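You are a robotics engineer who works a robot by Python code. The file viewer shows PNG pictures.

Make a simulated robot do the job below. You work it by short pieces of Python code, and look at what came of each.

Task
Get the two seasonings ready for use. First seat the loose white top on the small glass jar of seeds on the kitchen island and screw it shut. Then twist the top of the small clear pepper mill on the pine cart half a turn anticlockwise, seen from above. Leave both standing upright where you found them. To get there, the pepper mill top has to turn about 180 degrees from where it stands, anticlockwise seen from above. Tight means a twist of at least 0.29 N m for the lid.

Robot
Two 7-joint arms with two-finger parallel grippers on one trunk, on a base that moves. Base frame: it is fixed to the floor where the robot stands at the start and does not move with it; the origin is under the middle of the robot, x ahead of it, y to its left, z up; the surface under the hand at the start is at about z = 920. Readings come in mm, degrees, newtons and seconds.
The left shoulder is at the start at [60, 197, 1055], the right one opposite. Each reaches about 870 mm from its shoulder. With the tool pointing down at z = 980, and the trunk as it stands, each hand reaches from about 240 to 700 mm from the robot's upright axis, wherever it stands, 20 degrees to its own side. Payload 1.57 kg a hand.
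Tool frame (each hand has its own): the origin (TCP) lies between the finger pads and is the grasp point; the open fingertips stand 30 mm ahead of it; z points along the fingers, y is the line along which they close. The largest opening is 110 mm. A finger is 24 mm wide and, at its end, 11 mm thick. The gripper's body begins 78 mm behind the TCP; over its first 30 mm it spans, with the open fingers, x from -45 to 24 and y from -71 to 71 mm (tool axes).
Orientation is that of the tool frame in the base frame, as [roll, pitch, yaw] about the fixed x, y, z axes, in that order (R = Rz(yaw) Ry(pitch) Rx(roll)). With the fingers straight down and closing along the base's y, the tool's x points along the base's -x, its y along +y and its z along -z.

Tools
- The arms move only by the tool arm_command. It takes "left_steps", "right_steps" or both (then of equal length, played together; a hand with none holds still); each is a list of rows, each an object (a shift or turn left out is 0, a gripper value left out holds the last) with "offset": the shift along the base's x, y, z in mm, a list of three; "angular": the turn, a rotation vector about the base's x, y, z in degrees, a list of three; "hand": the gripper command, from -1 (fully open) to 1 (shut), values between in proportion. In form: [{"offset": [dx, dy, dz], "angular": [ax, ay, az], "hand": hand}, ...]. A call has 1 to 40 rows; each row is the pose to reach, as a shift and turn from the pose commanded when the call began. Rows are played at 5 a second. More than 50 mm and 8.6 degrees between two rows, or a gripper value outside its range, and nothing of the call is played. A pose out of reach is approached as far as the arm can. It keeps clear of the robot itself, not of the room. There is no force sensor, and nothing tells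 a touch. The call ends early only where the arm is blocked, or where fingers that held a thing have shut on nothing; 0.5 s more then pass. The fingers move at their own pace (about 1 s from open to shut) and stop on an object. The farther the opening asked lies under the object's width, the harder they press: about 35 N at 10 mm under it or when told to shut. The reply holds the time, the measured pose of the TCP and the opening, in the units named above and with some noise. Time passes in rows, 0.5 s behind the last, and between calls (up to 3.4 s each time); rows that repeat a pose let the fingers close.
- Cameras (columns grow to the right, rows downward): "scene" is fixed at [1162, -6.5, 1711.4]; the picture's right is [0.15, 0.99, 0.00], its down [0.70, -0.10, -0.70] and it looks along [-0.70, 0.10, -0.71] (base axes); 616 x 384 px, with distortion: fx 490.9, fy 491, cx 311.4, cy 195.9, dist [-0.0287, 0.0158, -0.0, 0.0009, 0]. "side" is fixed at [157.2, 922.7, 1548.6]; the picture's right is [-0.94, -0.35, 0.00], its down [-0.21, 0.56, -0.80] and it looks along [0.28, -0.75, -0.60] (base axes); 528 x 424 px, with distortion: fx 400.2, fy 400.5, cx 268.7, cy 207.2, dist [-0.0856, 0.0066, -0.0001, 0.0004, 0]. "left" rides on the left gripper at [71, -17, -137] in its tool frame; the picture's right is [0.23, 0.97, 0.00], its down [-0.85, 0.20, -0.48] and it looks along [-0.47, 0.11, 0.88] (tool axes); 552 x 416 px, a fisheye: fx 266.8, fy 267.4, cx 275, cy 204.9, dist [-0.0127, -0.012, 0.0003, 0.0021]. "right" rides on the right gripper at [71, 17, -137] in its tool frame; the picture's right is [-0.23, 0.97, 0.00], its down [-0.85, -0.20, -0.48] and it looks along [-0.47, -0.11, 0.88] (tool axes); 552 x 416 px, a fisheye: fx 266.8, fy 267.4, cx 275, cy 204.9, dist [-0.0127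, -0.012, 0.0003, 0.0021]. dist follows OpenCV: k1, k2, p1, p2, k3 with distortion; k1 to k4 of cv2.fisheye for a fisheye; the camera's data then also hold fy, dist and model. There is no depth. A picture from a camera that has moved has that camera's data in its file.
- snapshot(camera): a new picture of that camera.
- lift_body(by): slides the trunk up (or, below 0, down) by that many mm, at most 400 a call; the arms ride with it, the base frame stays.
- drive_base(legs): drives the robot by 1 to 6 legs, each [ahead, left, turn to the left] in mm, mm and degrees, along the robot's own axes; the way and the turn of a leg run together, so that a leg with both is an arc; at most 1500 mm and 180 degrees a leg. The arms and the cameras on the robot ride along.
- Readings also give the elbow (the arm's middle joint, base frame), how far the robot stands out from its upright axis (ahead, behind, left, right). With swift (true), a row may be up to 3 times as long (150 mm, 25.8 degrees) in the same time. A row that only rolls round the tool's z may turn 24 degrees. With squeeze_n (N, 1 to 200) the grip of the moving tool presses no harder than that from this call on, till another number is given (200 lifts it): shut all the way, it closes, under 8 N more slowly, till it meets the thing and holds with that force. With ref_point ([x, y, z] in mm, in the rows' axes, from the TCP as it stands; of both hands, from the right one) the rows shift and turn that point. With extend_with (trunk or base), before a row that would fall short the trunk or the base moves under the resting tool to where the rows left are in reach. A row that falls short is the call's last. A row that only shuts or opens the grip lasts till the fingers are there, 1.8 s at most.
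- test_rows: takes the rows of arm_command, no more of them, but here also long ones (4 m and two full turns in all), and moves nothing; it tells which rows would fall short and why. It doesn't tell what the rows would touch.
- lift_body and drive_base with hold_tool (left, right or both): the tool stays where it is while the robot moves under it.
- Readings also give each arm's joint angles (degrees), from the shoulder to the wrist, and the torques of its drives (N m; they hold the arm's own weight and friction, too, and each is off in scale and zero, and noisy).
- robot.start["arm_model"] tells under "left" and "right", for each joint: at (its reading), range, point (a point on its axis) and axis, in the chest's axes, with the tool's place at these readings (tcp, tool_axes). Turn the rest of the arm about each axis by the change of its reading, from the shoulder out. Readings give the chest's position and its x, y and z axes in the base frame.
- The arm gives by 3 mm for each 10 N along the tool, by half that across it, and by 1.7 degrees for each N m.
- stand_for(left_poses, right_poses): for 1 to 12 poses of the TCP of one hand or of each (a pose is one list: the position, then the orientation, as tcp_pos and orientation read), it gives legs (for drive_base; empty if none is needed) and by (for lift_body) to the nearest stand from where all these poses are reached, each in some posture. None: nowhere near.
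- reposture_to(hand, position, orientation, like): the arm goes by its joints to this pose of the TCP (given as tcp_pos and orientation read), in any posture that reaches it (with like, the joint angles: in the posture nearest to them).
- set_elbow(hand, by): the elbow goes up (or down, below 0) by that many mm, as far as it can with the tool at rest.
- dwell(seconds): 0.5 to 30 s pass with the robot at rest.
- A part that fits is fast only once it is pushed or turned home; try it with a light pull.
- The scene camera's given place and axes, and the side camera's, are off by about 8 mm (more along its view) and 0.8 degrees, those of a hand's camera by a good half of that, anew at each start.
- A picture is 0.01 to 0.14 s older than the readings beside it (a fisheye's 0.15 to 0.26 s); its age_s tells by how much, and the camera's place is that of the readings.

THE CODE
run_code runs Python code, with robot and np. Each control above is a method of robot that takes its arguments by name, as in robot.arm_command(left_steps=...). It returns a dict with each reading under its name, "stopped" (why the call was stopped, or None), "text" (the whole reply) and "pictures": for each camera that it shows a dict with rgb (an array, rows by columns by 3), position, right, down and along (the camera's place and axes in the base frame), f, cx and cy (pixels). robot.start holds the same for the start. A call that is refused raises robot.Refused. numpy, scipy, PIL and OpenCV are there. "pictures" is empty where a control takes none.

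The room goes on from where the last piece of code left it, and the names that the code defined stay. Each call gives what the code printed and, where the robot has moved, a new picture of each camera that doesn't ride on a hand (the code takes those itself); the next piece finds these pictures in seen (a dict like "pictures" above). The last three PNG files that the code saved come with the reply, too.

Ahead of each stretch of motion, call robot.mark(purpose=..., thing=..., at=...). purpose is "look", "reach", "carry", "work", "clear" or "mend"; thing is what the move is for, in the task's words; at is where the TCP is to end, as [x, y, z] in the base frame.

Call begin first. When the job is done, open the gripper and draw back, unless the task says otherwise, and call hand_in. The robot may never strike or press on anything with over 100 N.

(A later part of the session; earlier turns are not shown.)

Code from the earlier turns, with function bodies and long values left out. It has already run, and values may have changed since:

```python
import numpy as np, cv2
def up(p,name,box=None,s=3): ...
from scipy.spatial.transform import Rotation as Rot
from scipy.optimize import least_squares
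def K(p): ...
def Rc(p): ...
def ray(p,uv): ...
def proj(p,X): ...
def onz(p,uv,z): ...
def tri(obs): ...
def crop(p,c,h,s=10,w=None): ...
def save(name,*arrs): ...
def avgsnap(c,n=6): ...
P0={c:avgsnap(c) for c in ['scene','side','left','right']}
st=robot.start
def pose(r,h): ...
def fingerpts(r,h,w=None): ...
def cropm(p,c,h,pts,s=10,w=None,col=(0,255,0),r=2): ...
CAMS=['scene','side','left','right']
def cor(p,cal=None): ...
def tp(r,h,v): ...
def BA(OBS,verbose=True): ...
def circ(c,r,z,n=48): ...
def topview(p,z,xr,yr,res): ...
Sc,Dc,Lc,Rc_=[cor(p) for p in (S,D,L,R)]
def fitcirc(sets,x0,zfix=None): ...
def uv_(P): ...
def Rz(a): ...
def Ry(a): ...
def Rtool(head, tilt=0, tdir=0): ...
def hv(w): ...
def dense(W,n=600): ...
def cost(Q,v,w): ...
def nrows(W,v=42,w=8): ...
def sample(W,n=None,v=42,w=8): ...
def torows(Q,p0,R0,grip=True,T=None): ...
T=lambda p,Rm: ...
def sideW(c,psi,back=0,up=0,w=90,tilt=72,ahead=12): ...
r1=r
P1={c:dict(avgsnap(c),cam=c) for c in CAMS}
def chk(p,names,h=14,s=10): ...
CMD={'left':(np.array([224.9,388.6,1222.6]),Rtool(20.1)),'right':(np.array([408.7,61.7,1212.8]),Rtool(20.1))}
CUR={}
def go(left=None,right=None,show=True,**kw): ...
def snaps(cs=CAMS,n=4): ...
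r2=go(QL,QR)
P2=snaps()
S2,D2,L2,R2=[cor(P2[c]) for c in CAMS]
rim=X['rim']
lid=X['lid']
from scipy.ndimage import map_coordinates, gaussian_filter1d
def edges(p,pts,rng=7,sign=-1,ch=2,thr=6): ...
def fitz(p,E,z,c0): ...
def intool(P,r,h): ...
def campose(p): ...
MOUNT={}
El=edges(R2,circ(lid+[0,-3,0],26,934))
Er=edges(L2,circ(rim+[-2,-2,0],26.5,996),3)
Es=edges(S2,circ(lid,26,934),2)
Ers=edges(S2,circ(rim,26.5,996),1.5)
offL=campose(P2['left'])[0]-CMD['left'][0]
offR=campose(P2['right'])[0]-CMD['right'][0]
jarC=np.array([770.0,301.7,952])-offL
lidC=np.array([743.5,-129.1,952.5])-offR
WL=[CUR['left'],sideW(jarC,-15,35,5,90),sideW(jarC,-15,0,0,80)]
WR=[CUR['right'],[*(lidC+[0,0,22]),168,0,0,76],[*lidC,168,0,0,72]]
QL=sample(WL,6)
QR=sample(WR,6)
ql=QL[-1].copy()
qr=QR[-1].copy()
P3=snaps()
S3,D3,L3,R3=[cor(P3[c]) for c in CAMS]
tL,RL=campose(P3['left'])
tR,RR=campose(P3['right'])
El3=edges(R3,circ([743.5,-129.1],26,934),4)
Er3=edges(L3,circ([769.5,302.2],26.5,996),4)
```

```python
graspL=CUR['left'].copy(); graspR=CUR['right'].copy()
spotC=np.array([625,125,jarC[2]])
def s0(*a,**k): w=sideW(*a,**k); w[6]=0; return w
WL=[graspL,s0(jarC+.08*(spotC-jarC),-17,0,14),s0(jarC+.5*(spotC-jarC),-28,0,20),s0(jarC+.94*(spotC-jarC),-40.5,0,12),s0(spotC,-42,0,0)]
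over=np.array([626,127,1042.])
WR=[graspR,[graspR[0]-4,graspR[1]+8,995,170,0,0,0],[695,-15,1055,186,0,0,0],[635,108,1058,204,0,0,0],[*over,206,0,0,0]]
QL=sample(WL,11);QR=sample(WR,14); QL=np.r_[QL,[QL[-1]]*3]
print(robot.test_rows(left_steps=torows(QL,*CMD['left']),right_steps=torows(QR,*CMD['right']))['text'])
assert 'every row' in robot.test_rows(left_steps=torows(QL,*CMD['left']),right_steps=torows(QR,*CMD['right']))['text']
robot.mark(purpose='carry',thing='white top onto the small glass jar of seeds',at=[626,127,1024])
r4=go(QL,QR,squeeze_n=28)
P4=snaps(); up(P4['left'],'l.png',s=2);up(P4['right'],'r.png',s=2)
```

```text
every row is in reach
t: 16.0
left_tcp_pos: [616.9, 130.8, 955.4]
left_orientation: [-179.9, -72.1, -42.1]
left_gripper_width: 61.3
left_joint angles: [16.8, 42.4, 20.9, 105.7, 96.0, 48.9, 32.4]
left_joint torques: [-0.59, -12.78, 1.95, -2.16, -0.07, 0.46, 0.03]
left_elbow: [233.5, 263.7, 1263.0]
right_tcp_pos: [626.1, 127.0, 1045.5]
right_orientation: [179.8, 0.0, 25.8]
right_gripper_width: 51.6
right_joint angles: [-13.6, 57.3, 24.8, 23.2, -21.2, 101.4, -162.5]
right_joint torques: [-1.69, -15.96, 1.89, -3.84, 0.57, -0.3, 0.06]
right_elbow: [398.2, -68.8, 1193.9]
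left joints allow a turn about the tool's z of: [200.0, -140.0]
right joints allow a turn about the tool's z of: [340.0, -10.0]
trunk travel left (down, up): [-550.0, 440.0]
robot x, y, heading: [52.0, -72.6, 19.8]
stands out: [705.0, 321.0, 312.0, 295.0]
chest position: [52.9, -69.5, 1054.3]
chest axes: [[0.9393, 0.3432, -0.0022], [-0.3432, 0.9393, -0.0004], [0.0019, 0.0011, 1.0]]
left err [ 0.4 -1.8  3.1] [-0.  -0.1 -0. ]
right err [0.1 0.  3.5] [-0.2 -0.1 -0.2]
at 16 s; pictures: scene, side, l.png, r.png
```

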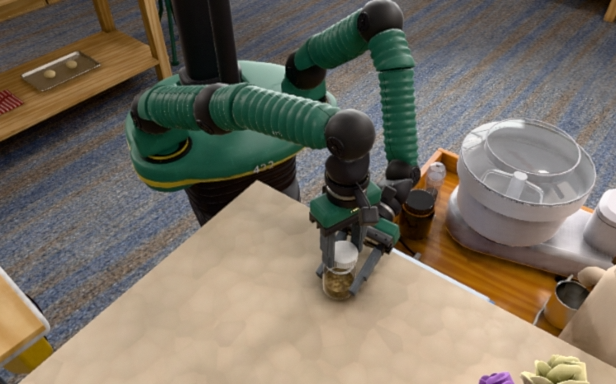

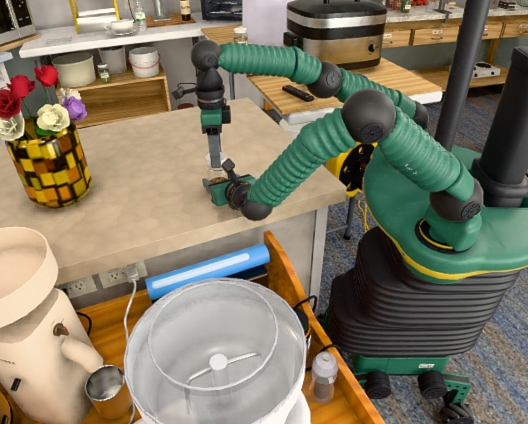

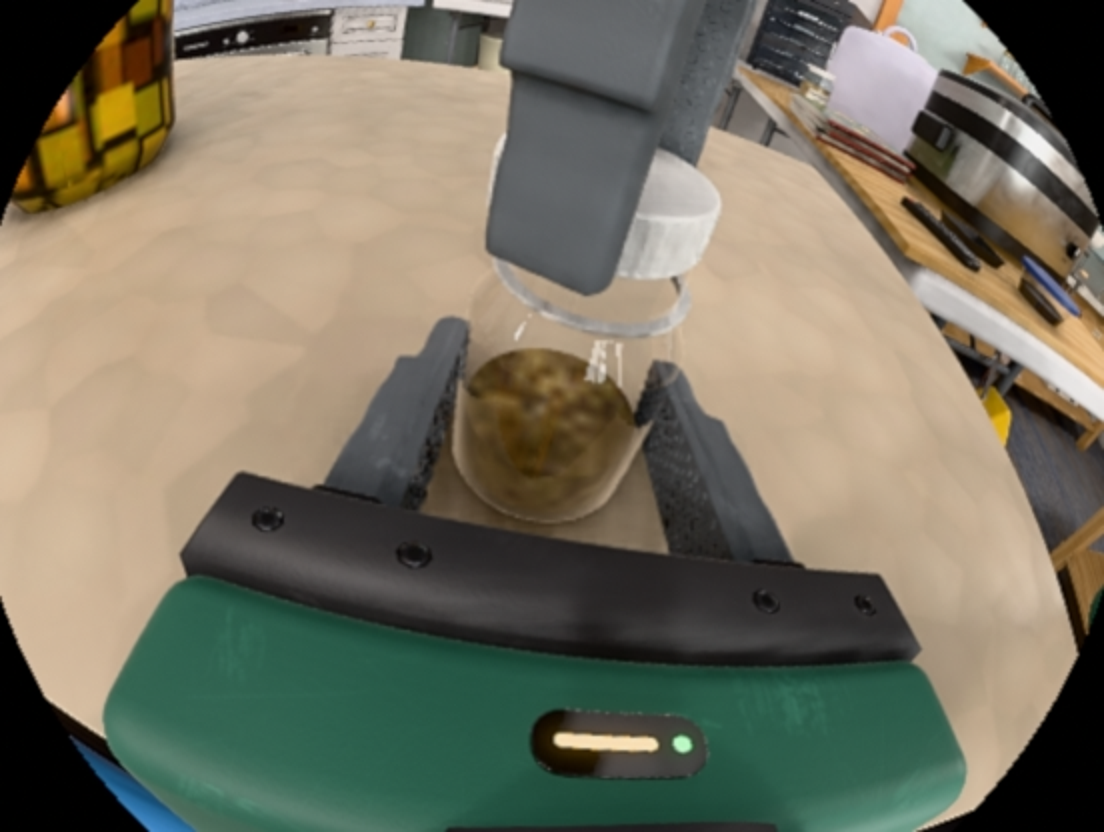

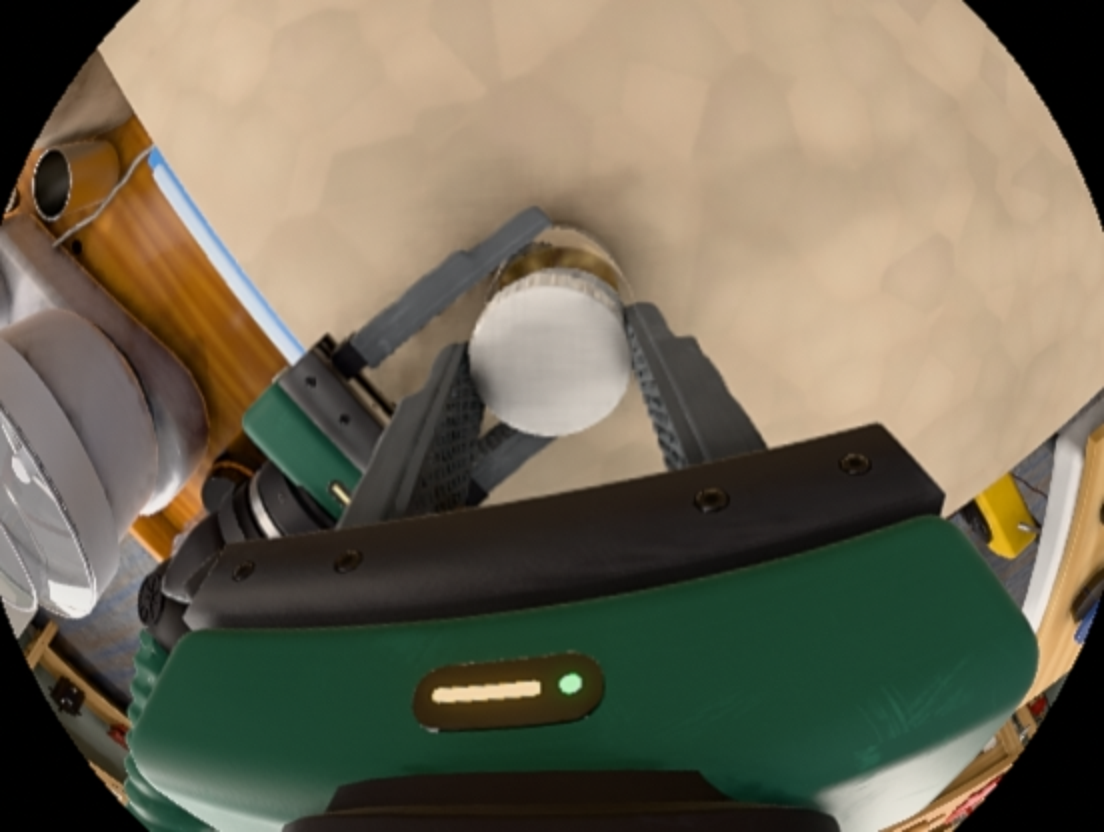

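```python
S4,D4,L4,R4=[cor(P4[c]) for c in CAMS]
tL,RL=campose(P4['left']);tR,RR=campose(P4['right']); print(tL,tR)
RIM_T=np.array([42.2,.5,-.4]); LID_T=np.array([-.5,.6,19.5])
rim4=tL+RL@RIM_T; lid4=tR+RR@LID_T; print(rim4,lid4)
def ov(p,c,h,sets,s,w=None):
    a=crop(p,c,h,s,w); w=w or h; x0,y0=int(c[0]-w),int(c[1]-h)
    for pts,col in sets:
        for u,v in proj(p,pts): cv2.circle(a,(int(round((u-x0+.5)*s)),int(round((v-y0+.5)*s))),1,col,-1)
    return a
def model(rim,lid): return [(np.r_[circ(rim,26.55,rim[2]),],(0,255,0)),(np.r_[circ(lid,26.1,lid[2]),circ(lid,26.1,lid[2]-14.5)],(255,0,0))]
M=model(rim4,lid4)
save('a1.png',ov(L4,(298,122),60,M,9,70))
save('a2.png',ov(R4,(278,160),62,M+[(circ(rim4,30.8,980),(0,0,255))],7,55),ov(S4,(342,268),36,M,12,30))
save('a3.png',ov(D4,(216,168),25,M,16),crop(S4,(342,268),36,12,30))
```

```text
[615.9 131.8 954.6] [ 623.6  127.1 1044.9]
[624.9 123.  994.8] [ 623.4  126.2 1025.4]
at 16 s; pictures: a1.png, a2.png, a3.png
```

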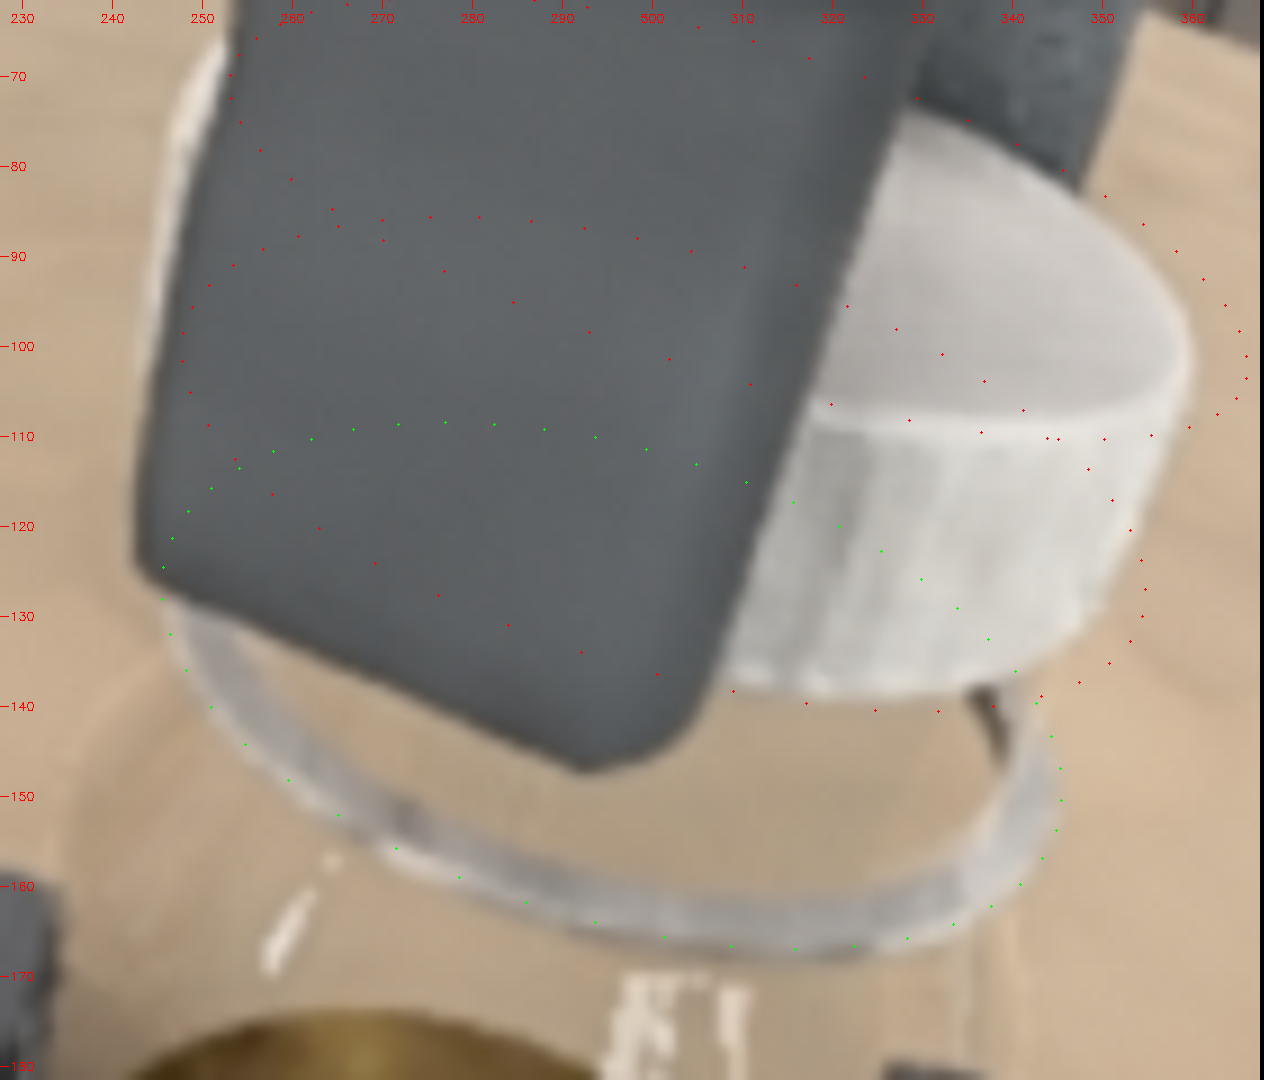

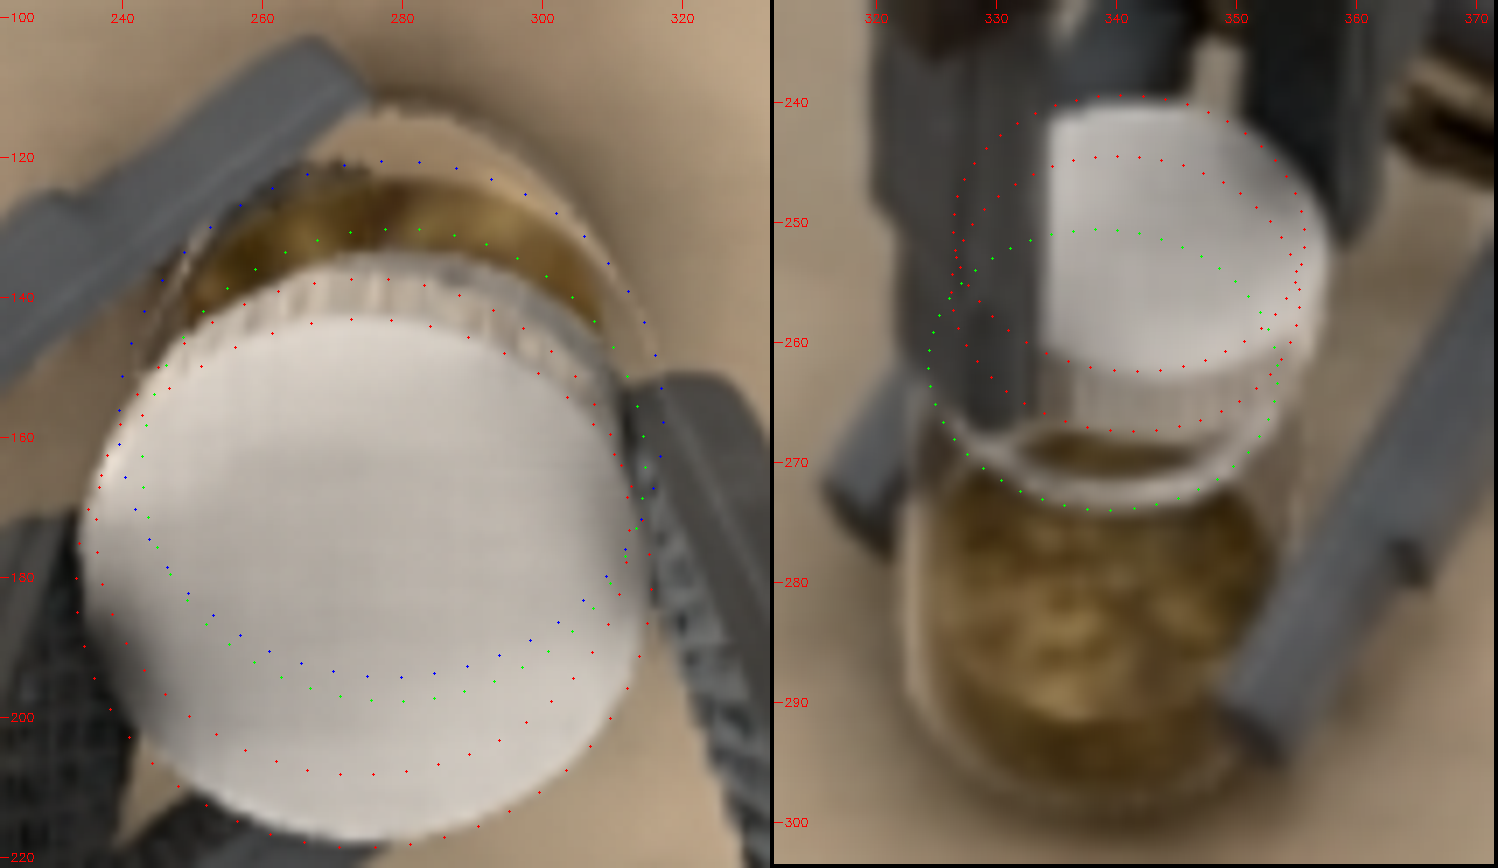

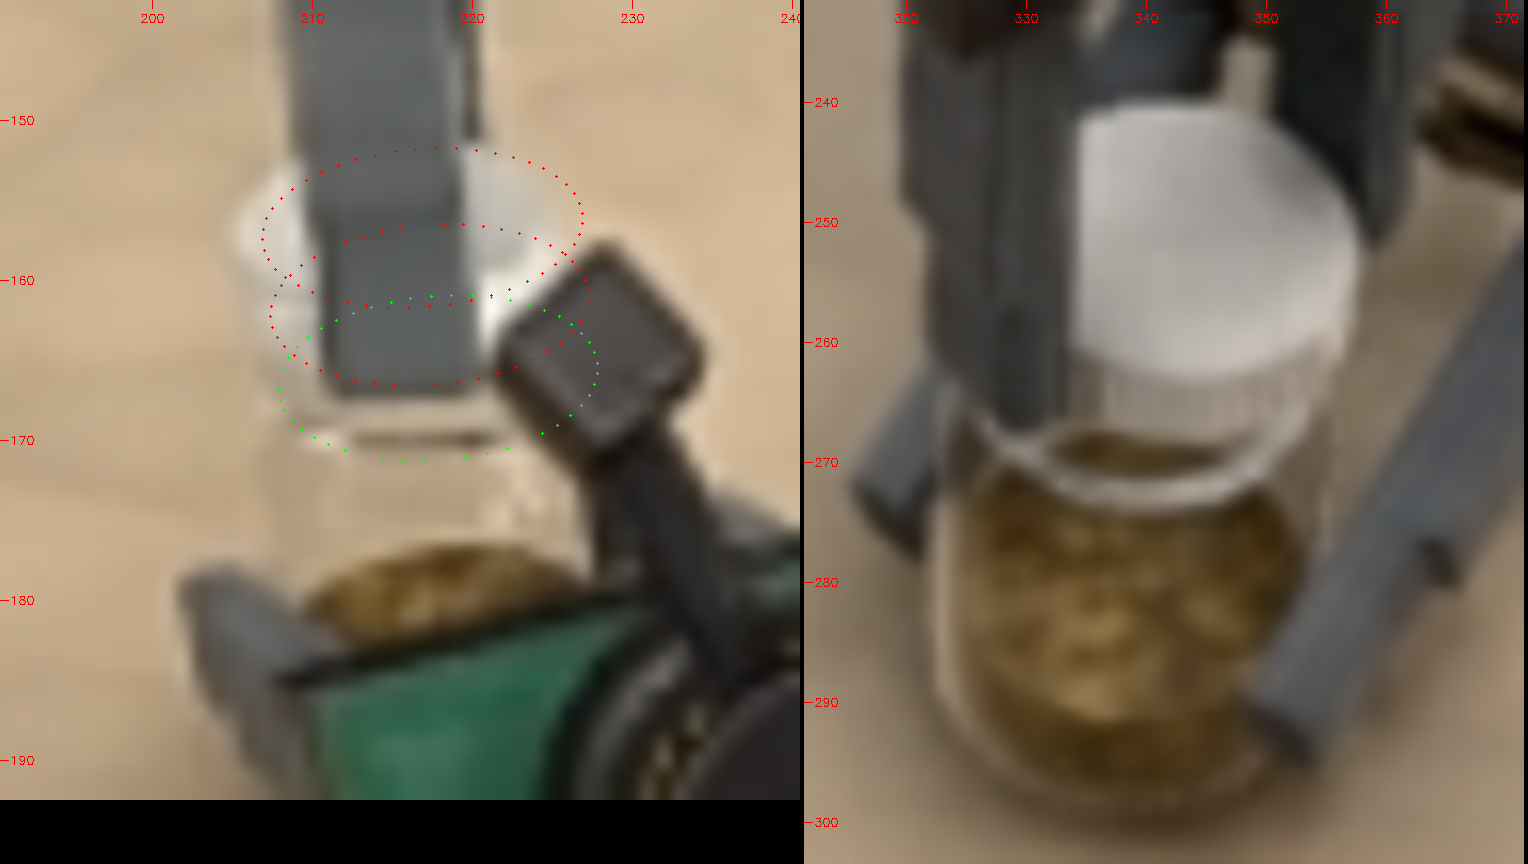

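```python
def cd(p,c,r,z,E):
    uv=proj(p,circ(c,r,z,360)); E=np.array(E,float); out=[]
    cen=uv.mean(0)
    for e in E:
        i=np.linalg.norm(uv-e,axis=1).argmin(); t=uv[(i+1)%360]-uv[i-1]; nn=np.array([t[1],-t[0]]); nn/=np.linalg.norm(nn)
        if nn@(uv[i]-cen)<0: nn=-nn
        out.append(nn@(e-uv[i]))
    return np.array(out)
El4=edges(R4,circ(lid4,26.1,lid4[2]),2)
dat=[(L4,Er3[::3],[(328,73),(340,78.5),(347,83),(355,90.5),(360.2,101),(246.5,78),(249,69.5),(252,65.5),(318,108),(330,109.3),(345,109.5)],[(309,137.5),(320,139.3),(333,138.3),(345,133.5)],.7),
(S4,[(330,271.3),(340,274.2),(348,271.5),(353,266),(325.5,266)],[(335,241.3),(342,240),(350,241.8),(356,246.5),(357.8,252),(344,263),(336,261.8),(352,261.2)],[],.35),
(R4,[(280,133.3),(290,134.7),(300,139.8),(308,147),(311,153)],El4[::3],[],.5)]
def f(x):
    d=x[:3]; rr,rl,th=x[3:6]; res=[]
    for i,(p,Er,Et,Eb,s) in enumerate(dat):
        c=rim4+x[6+3*i:9+3*i]; l=c+d
        res+=list(cd(p,c,rr,c[2],Er)/s)+list(cd(p,l,rl,l[2],Et)/s)
        if len(Eb): res+=list(cd(p,l,rl,l[2]-th,Eb)/s)
        res+=list(x[6+3*i:9+3*i]/3)
    return np.r_[res,(rl-26.2)/.3,(rr-26.6)/.3]
s=least_squares(f,np.r_[lid4-rim4,26.5,26.1,14.5,np.zeros(9)],loss='soft_l1',diff_step=None,x_scale=1)
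print(np.round(s.x,2).tolist(),np.sqrt(np.diag(np.linalg.inv(s.jac.T@s.jac)))[:6],np.abs(s.fun).max())
dfit=s.x[:3]
```

```text
[0.6, 4.44, 30.01, 26.68, 26.37, 13.97, 0.3, -0.39, -0.44, 0.59, 0.76, 1.53, -2.96, -1.4, -2.45] [0.2 0.4 0.3 0.2 0.2 0.4] 4.01757677433825
at 16 s; pictures: none, as the robot has not moved
```

```python
robot.mark(purpose='carry',thing='white top onto the small glass jar of seeds',at=[625.4,122.6,1024])
q=CUR['right'].copy()
def dq(q,dx=0,dy=0,dz=0,da=0,w=None):
    q=np.array(q,float).copy(); q[:4]+=[dx,dy,dz,da]
    if w is not None: q[6]=w
    return q
r5=go(right=[dq(q,-.4,-3,-5),dq(q,-.6,-4.4,-11),dq(q,-.6,-4.4,-14)],squeeze_n=16)
P5=snaps()
S5,D5,L5,R5=[cor(P5[c]) for c in CAMS]
tL,RL=campose(P5['left']); rim5=tL+RL@RIM_T+s.x[6:9]
save('a1.png',ov(L5,(298,132),60,model(rim5,rim5+[0,0,16]),9,70))
save('a2.png',crop(R5,(278,160),62,7,55),crop(S5,(342,268),36,12,30))
```

```text
t: 16.8
left_tcp_pos: [616.6, 130.0, 956.0]
left_orientation: [-177.0, -71.9, -44.9]
left_gripper_width: 61.3
left_joint angles: [16.5, 42.4, 20.9, 105.7, 96.5, 48.3, 31.4]
left_joint torques: [0.64, -12.42, 1.31, -2.67, 0.31, 0.75, 0.5]
left_elbow: [233.6, 264.7, 1263.4]
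right_tcp_pos: [623.9, 124.3, 1042.6]
right_orientation: [179.4, -1.3, 26.1]
right_gripper_width: 51.9
right_joint angles: [-11.4, 52.8, 25.2, 33.0, -20.8, 95.6, -161.3]
right_joint torques: [0.16, -1.21, -0.01, 3.86, 0.62, 2.54, 0.11]
right_elbow: [393.2, -84.7, 1216.6]
right joints allow a turn about the tool's z of: [340.0, -10.0]
trunk travel left (down, up): [-550.0, 440.0]
robot x, y, heading: [52.1, -72.5, 19.8]
stands out: [698.0, 321.0, 312.0, 295.0]
chest position: [50.0, -69.3, 1056.0]
chest axes: [[0.9392, 0.3433, -0.0005], [-0.3433, 0.9392, -0.0012], [0.0001, 0.0013, 1.0]]
left err [ 0.1 -2.6  3.7] [ 0.7 -0.6 -0. ]
right err [-1.5  1.7 14.6] [ 0.  -1.4  0.1]
at 17 s; pictures: scene, side, a1.png, a2.png
```

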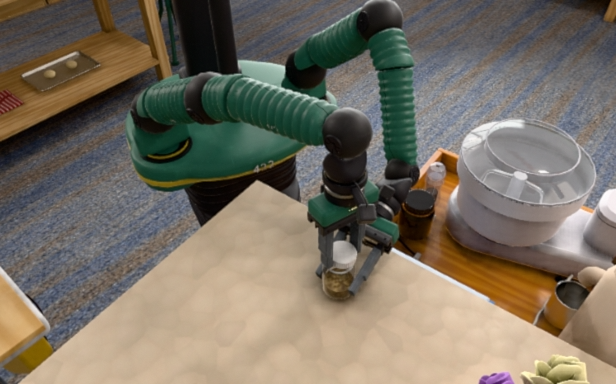

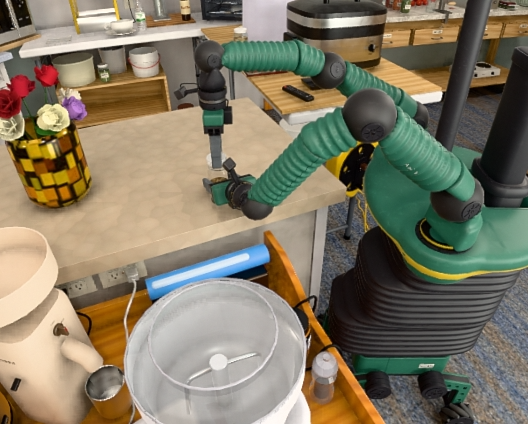

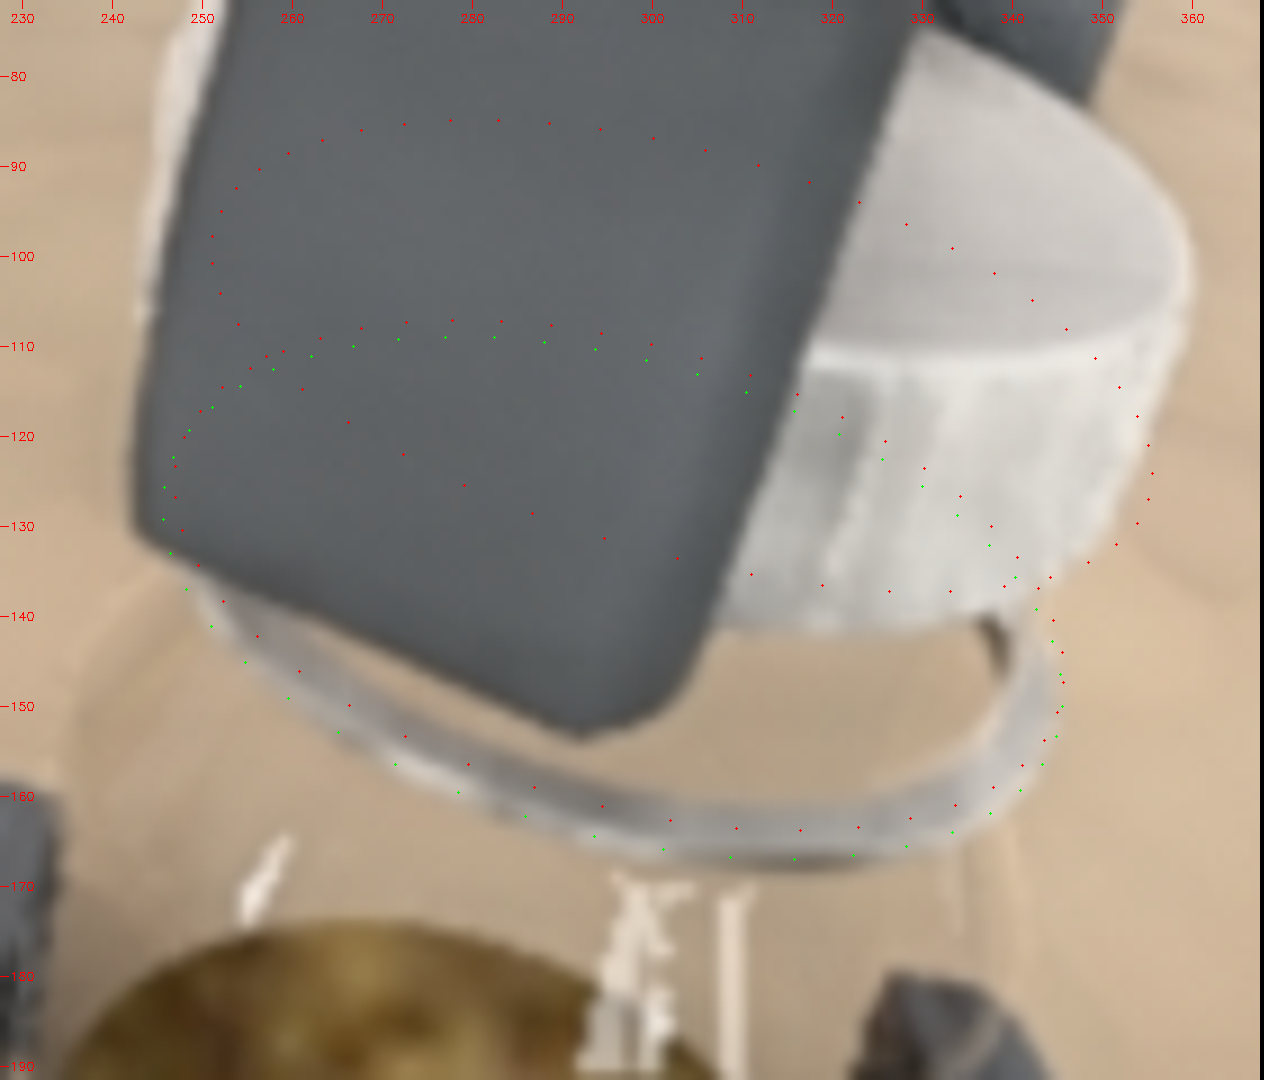

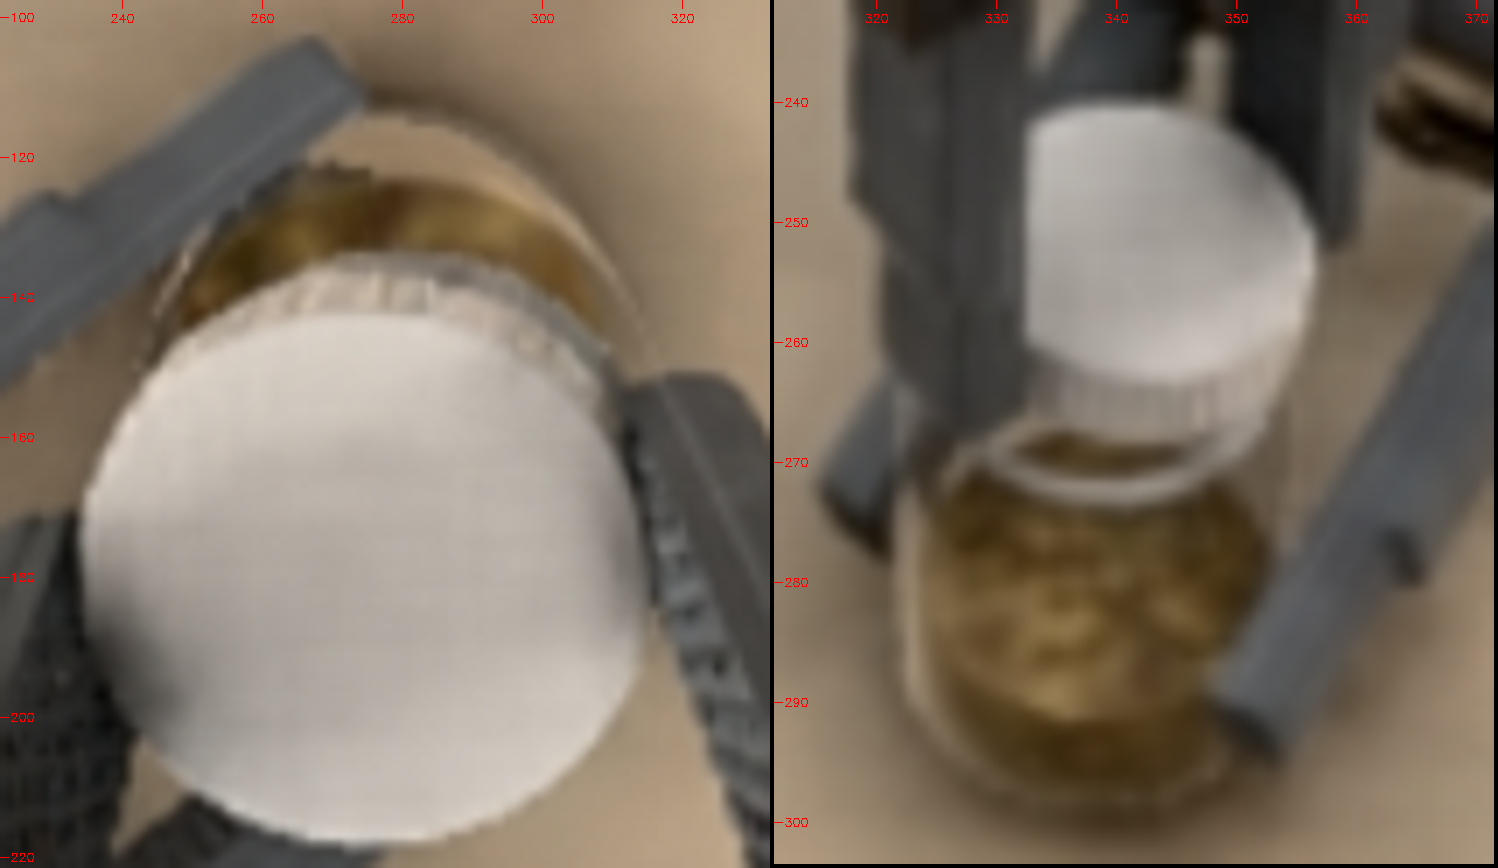

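```python
def enh(a,k=5,sig=25):
    a=a.astype(float); b=cv2.GaussianBlur(a,(0,0),sig); return np.clip(128+k*(a-b),0,255).astype(np.uint8)
def stretch(a,lo,hi): 
    g=a.astype(float).mean(2); g=np.clip((g-lo)/(hi-lo),0,1)*255; return np.dstack([g]*3).astype(np.uint8)
a=crop(L3,(295,125),55,7,65); print(np.percentile(a.mean(2),[20,50,80]))
save('a1.png',stretch(a,135,175),a)
b=crop(L2,(290,112),35,10,42)
save('a2.png',stretch(b,110,170),stretch(crop(Dc,(131,190),20,17),140,185))
# wrench from the torque change
def jac(r,h):
    m=robot.start['arm_model'][h]; dq_=np.array(r[h+'_joint angles'])-m['at']
    Rm=np.eye(3);t=np.zeros(3);Ps=[];As=[]
    for P,A,d in zip(m['point'],m['axis'],dq_):
        P=np.array(P);A=np.array(A); Ps.append(Rm@P+t);As.append(Rm@A)
        Rj=Rot.from_rotvec(np.radians(d)*A).as_matrix(); t=t+Rm@(P-Rj@P); Rm=Rm@Rj
    tc=Rm@np.array(m['tcp'])+t; C=np.array(r['chest axes']).T
    return np.array([np.r_[C@np.cross(A,(tc-P)/1000),C@A] for P,A in zip(Ps,As)])
def wrench(r,r0,h):
    d=np.array(r[h+'_joint torques'])-np.array(r0[h+'_joint torques']); return np.round(-np.linalg.lstsq(jac(r,h),d,rcond=None)[0],2).tolist()
print(wrench(r5,r4,'right'),wrench(r5,r4,'left'))
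```

```text
[107.3 153.  163.7]
[-9.35, -3.6, 17.1, 2.7, -4.33, 0.06] [-1.63, -3.42, 0.08, 0.83, -0.19, 0.77]
at 17 s; pictures: a1.png, a2.png
```

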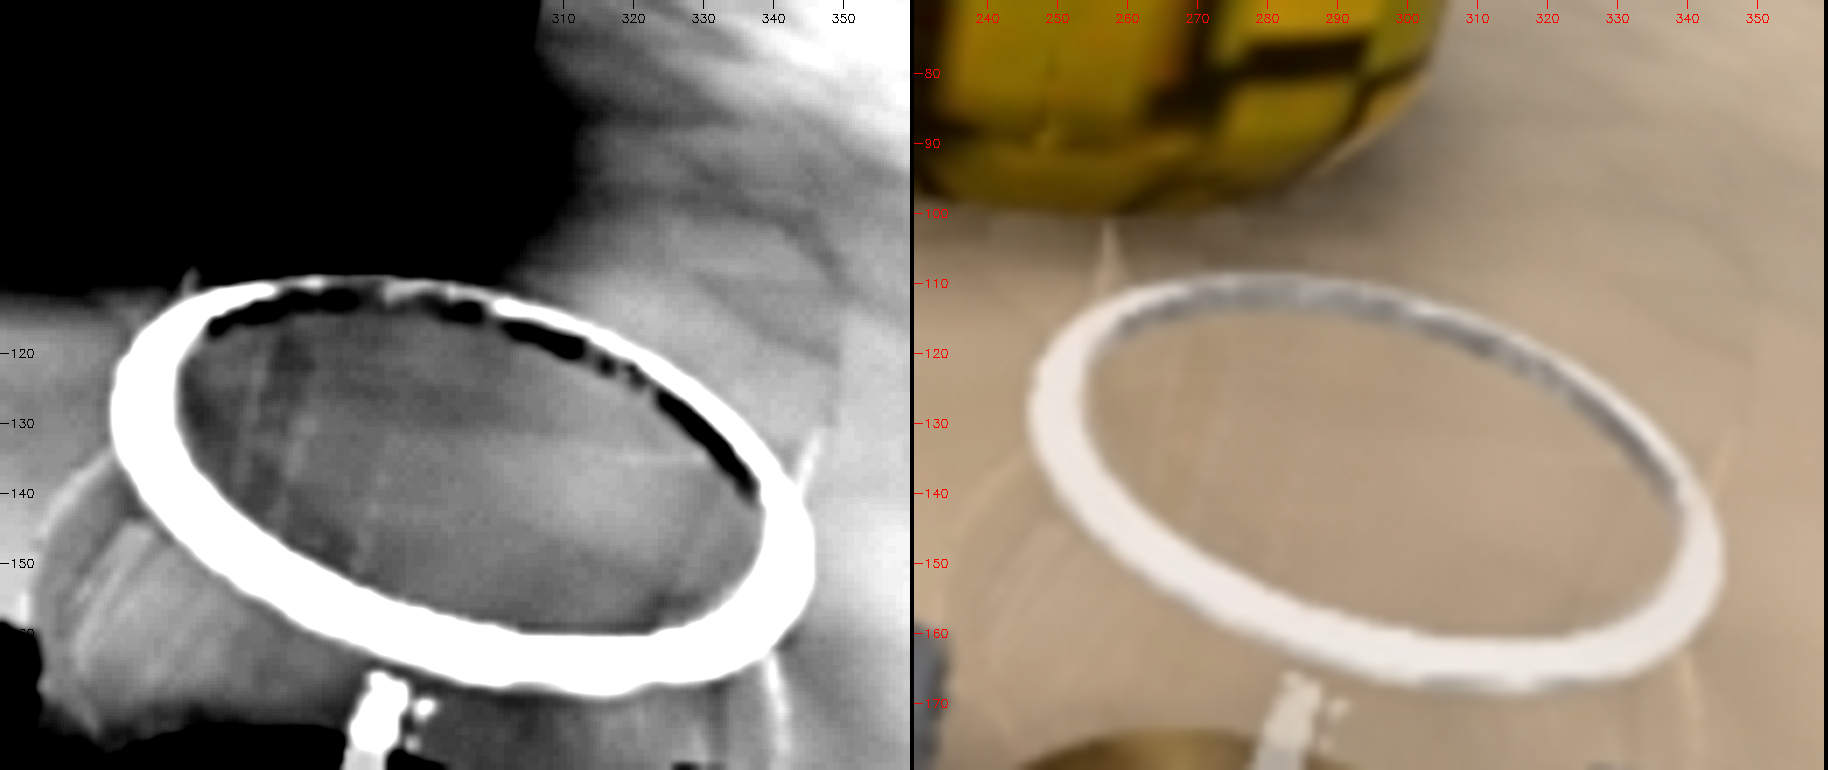

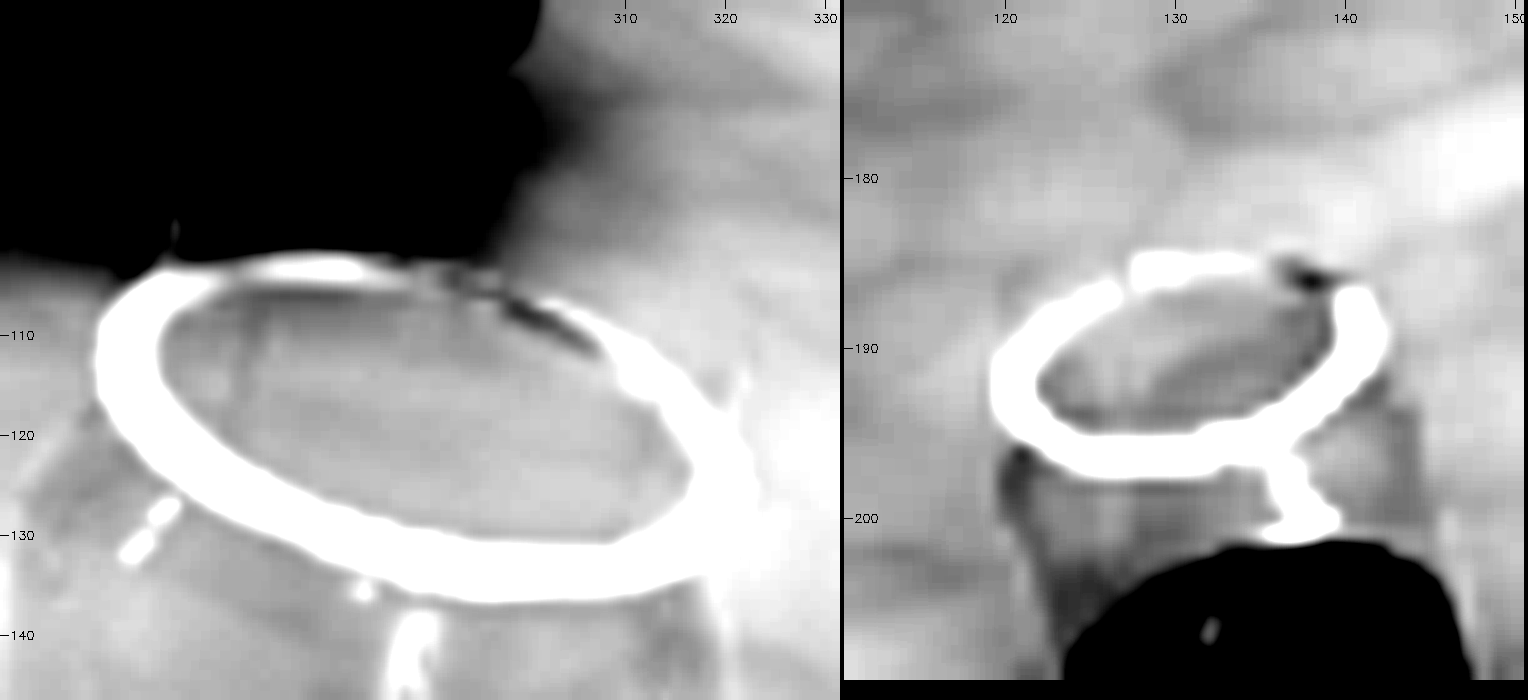

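```python
robot.mark(purpose='mend',thing='white top on the neck of the small glass jar',at=[625.4,122.6,1041])
q=CUR['right'].copy()
r6=go(right=[dq(q,dz=6),dq(q,dz=11),dq(q,dz=13)])
P6=snaps()
S6,D6,L6,R6=[cor(P6[c]) for c in CAMS]
tL,RL=campose(P6['left']); rim6=tL+RL@RIM_T+s.x[6:9]
save('a1.png',ov(L6,(298,122),60,model(rim6,rim6+[0,0,29]),9,70))
save('a2.png',crop(R6,(278,160),62,7,55),crop(S6,(342,268),36,12,30))
```

```text
t: 17.7
left_tcp_pos: [616.7, 130.3, 955.8]
left_orientation: [-179.7, -72.0, -42.5]
left_gripper_width: 61.3
left_joint angles: [16.6, 42.3, 20.9, 105.6, 95.8, 48.8, 32.6]
left_joint torques: [0.65, -13.03, 1.5, -2.73, 0.16, 0.33, 0.16]
left_elbow: [233.8, 264.4, 1261.7]
right_tcp_pos: [623.8, 123.7, 1042.7]
right_orientation: [-180.0, -0.3, 26.1]
right_gripper_width: 51.9
right_joint angles: [-11.6, 53.9, 25.3, 30.4, -20.5, 97.6, -161.8]
right_joint torques: [-0.37, -14.89, 1.31, -4.23, 0.22, 0.94, 0.13]
right_elbow: [396.3, -78.5, 1214.4]
right joints allow a turn about the tool's z of: [340.0, -10.0]
trunk travel left (down, up): [-550.0, 440.0]
robot x, y, heading: [51.8, -72.6, 19.8]
stands out: [702.0, 321.0, 312.0, 295.0]
chest position: [50.8, -69.0, 1054.5]
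chest axes: [[0.9393, 0.3432, -0.0023], [-0.3432, 0.9393, -0.0009], [0.0018, 0.0016, 1.0]]
left err [ 0.2 -2.3  3.5] [ 0.1 -0.1 -0.2]
right err [-1.6  1.1  1.7] [ 0.1 -0.3  0.1]
at 18 s; pictures: scene, side, a1.png, a2.png
```

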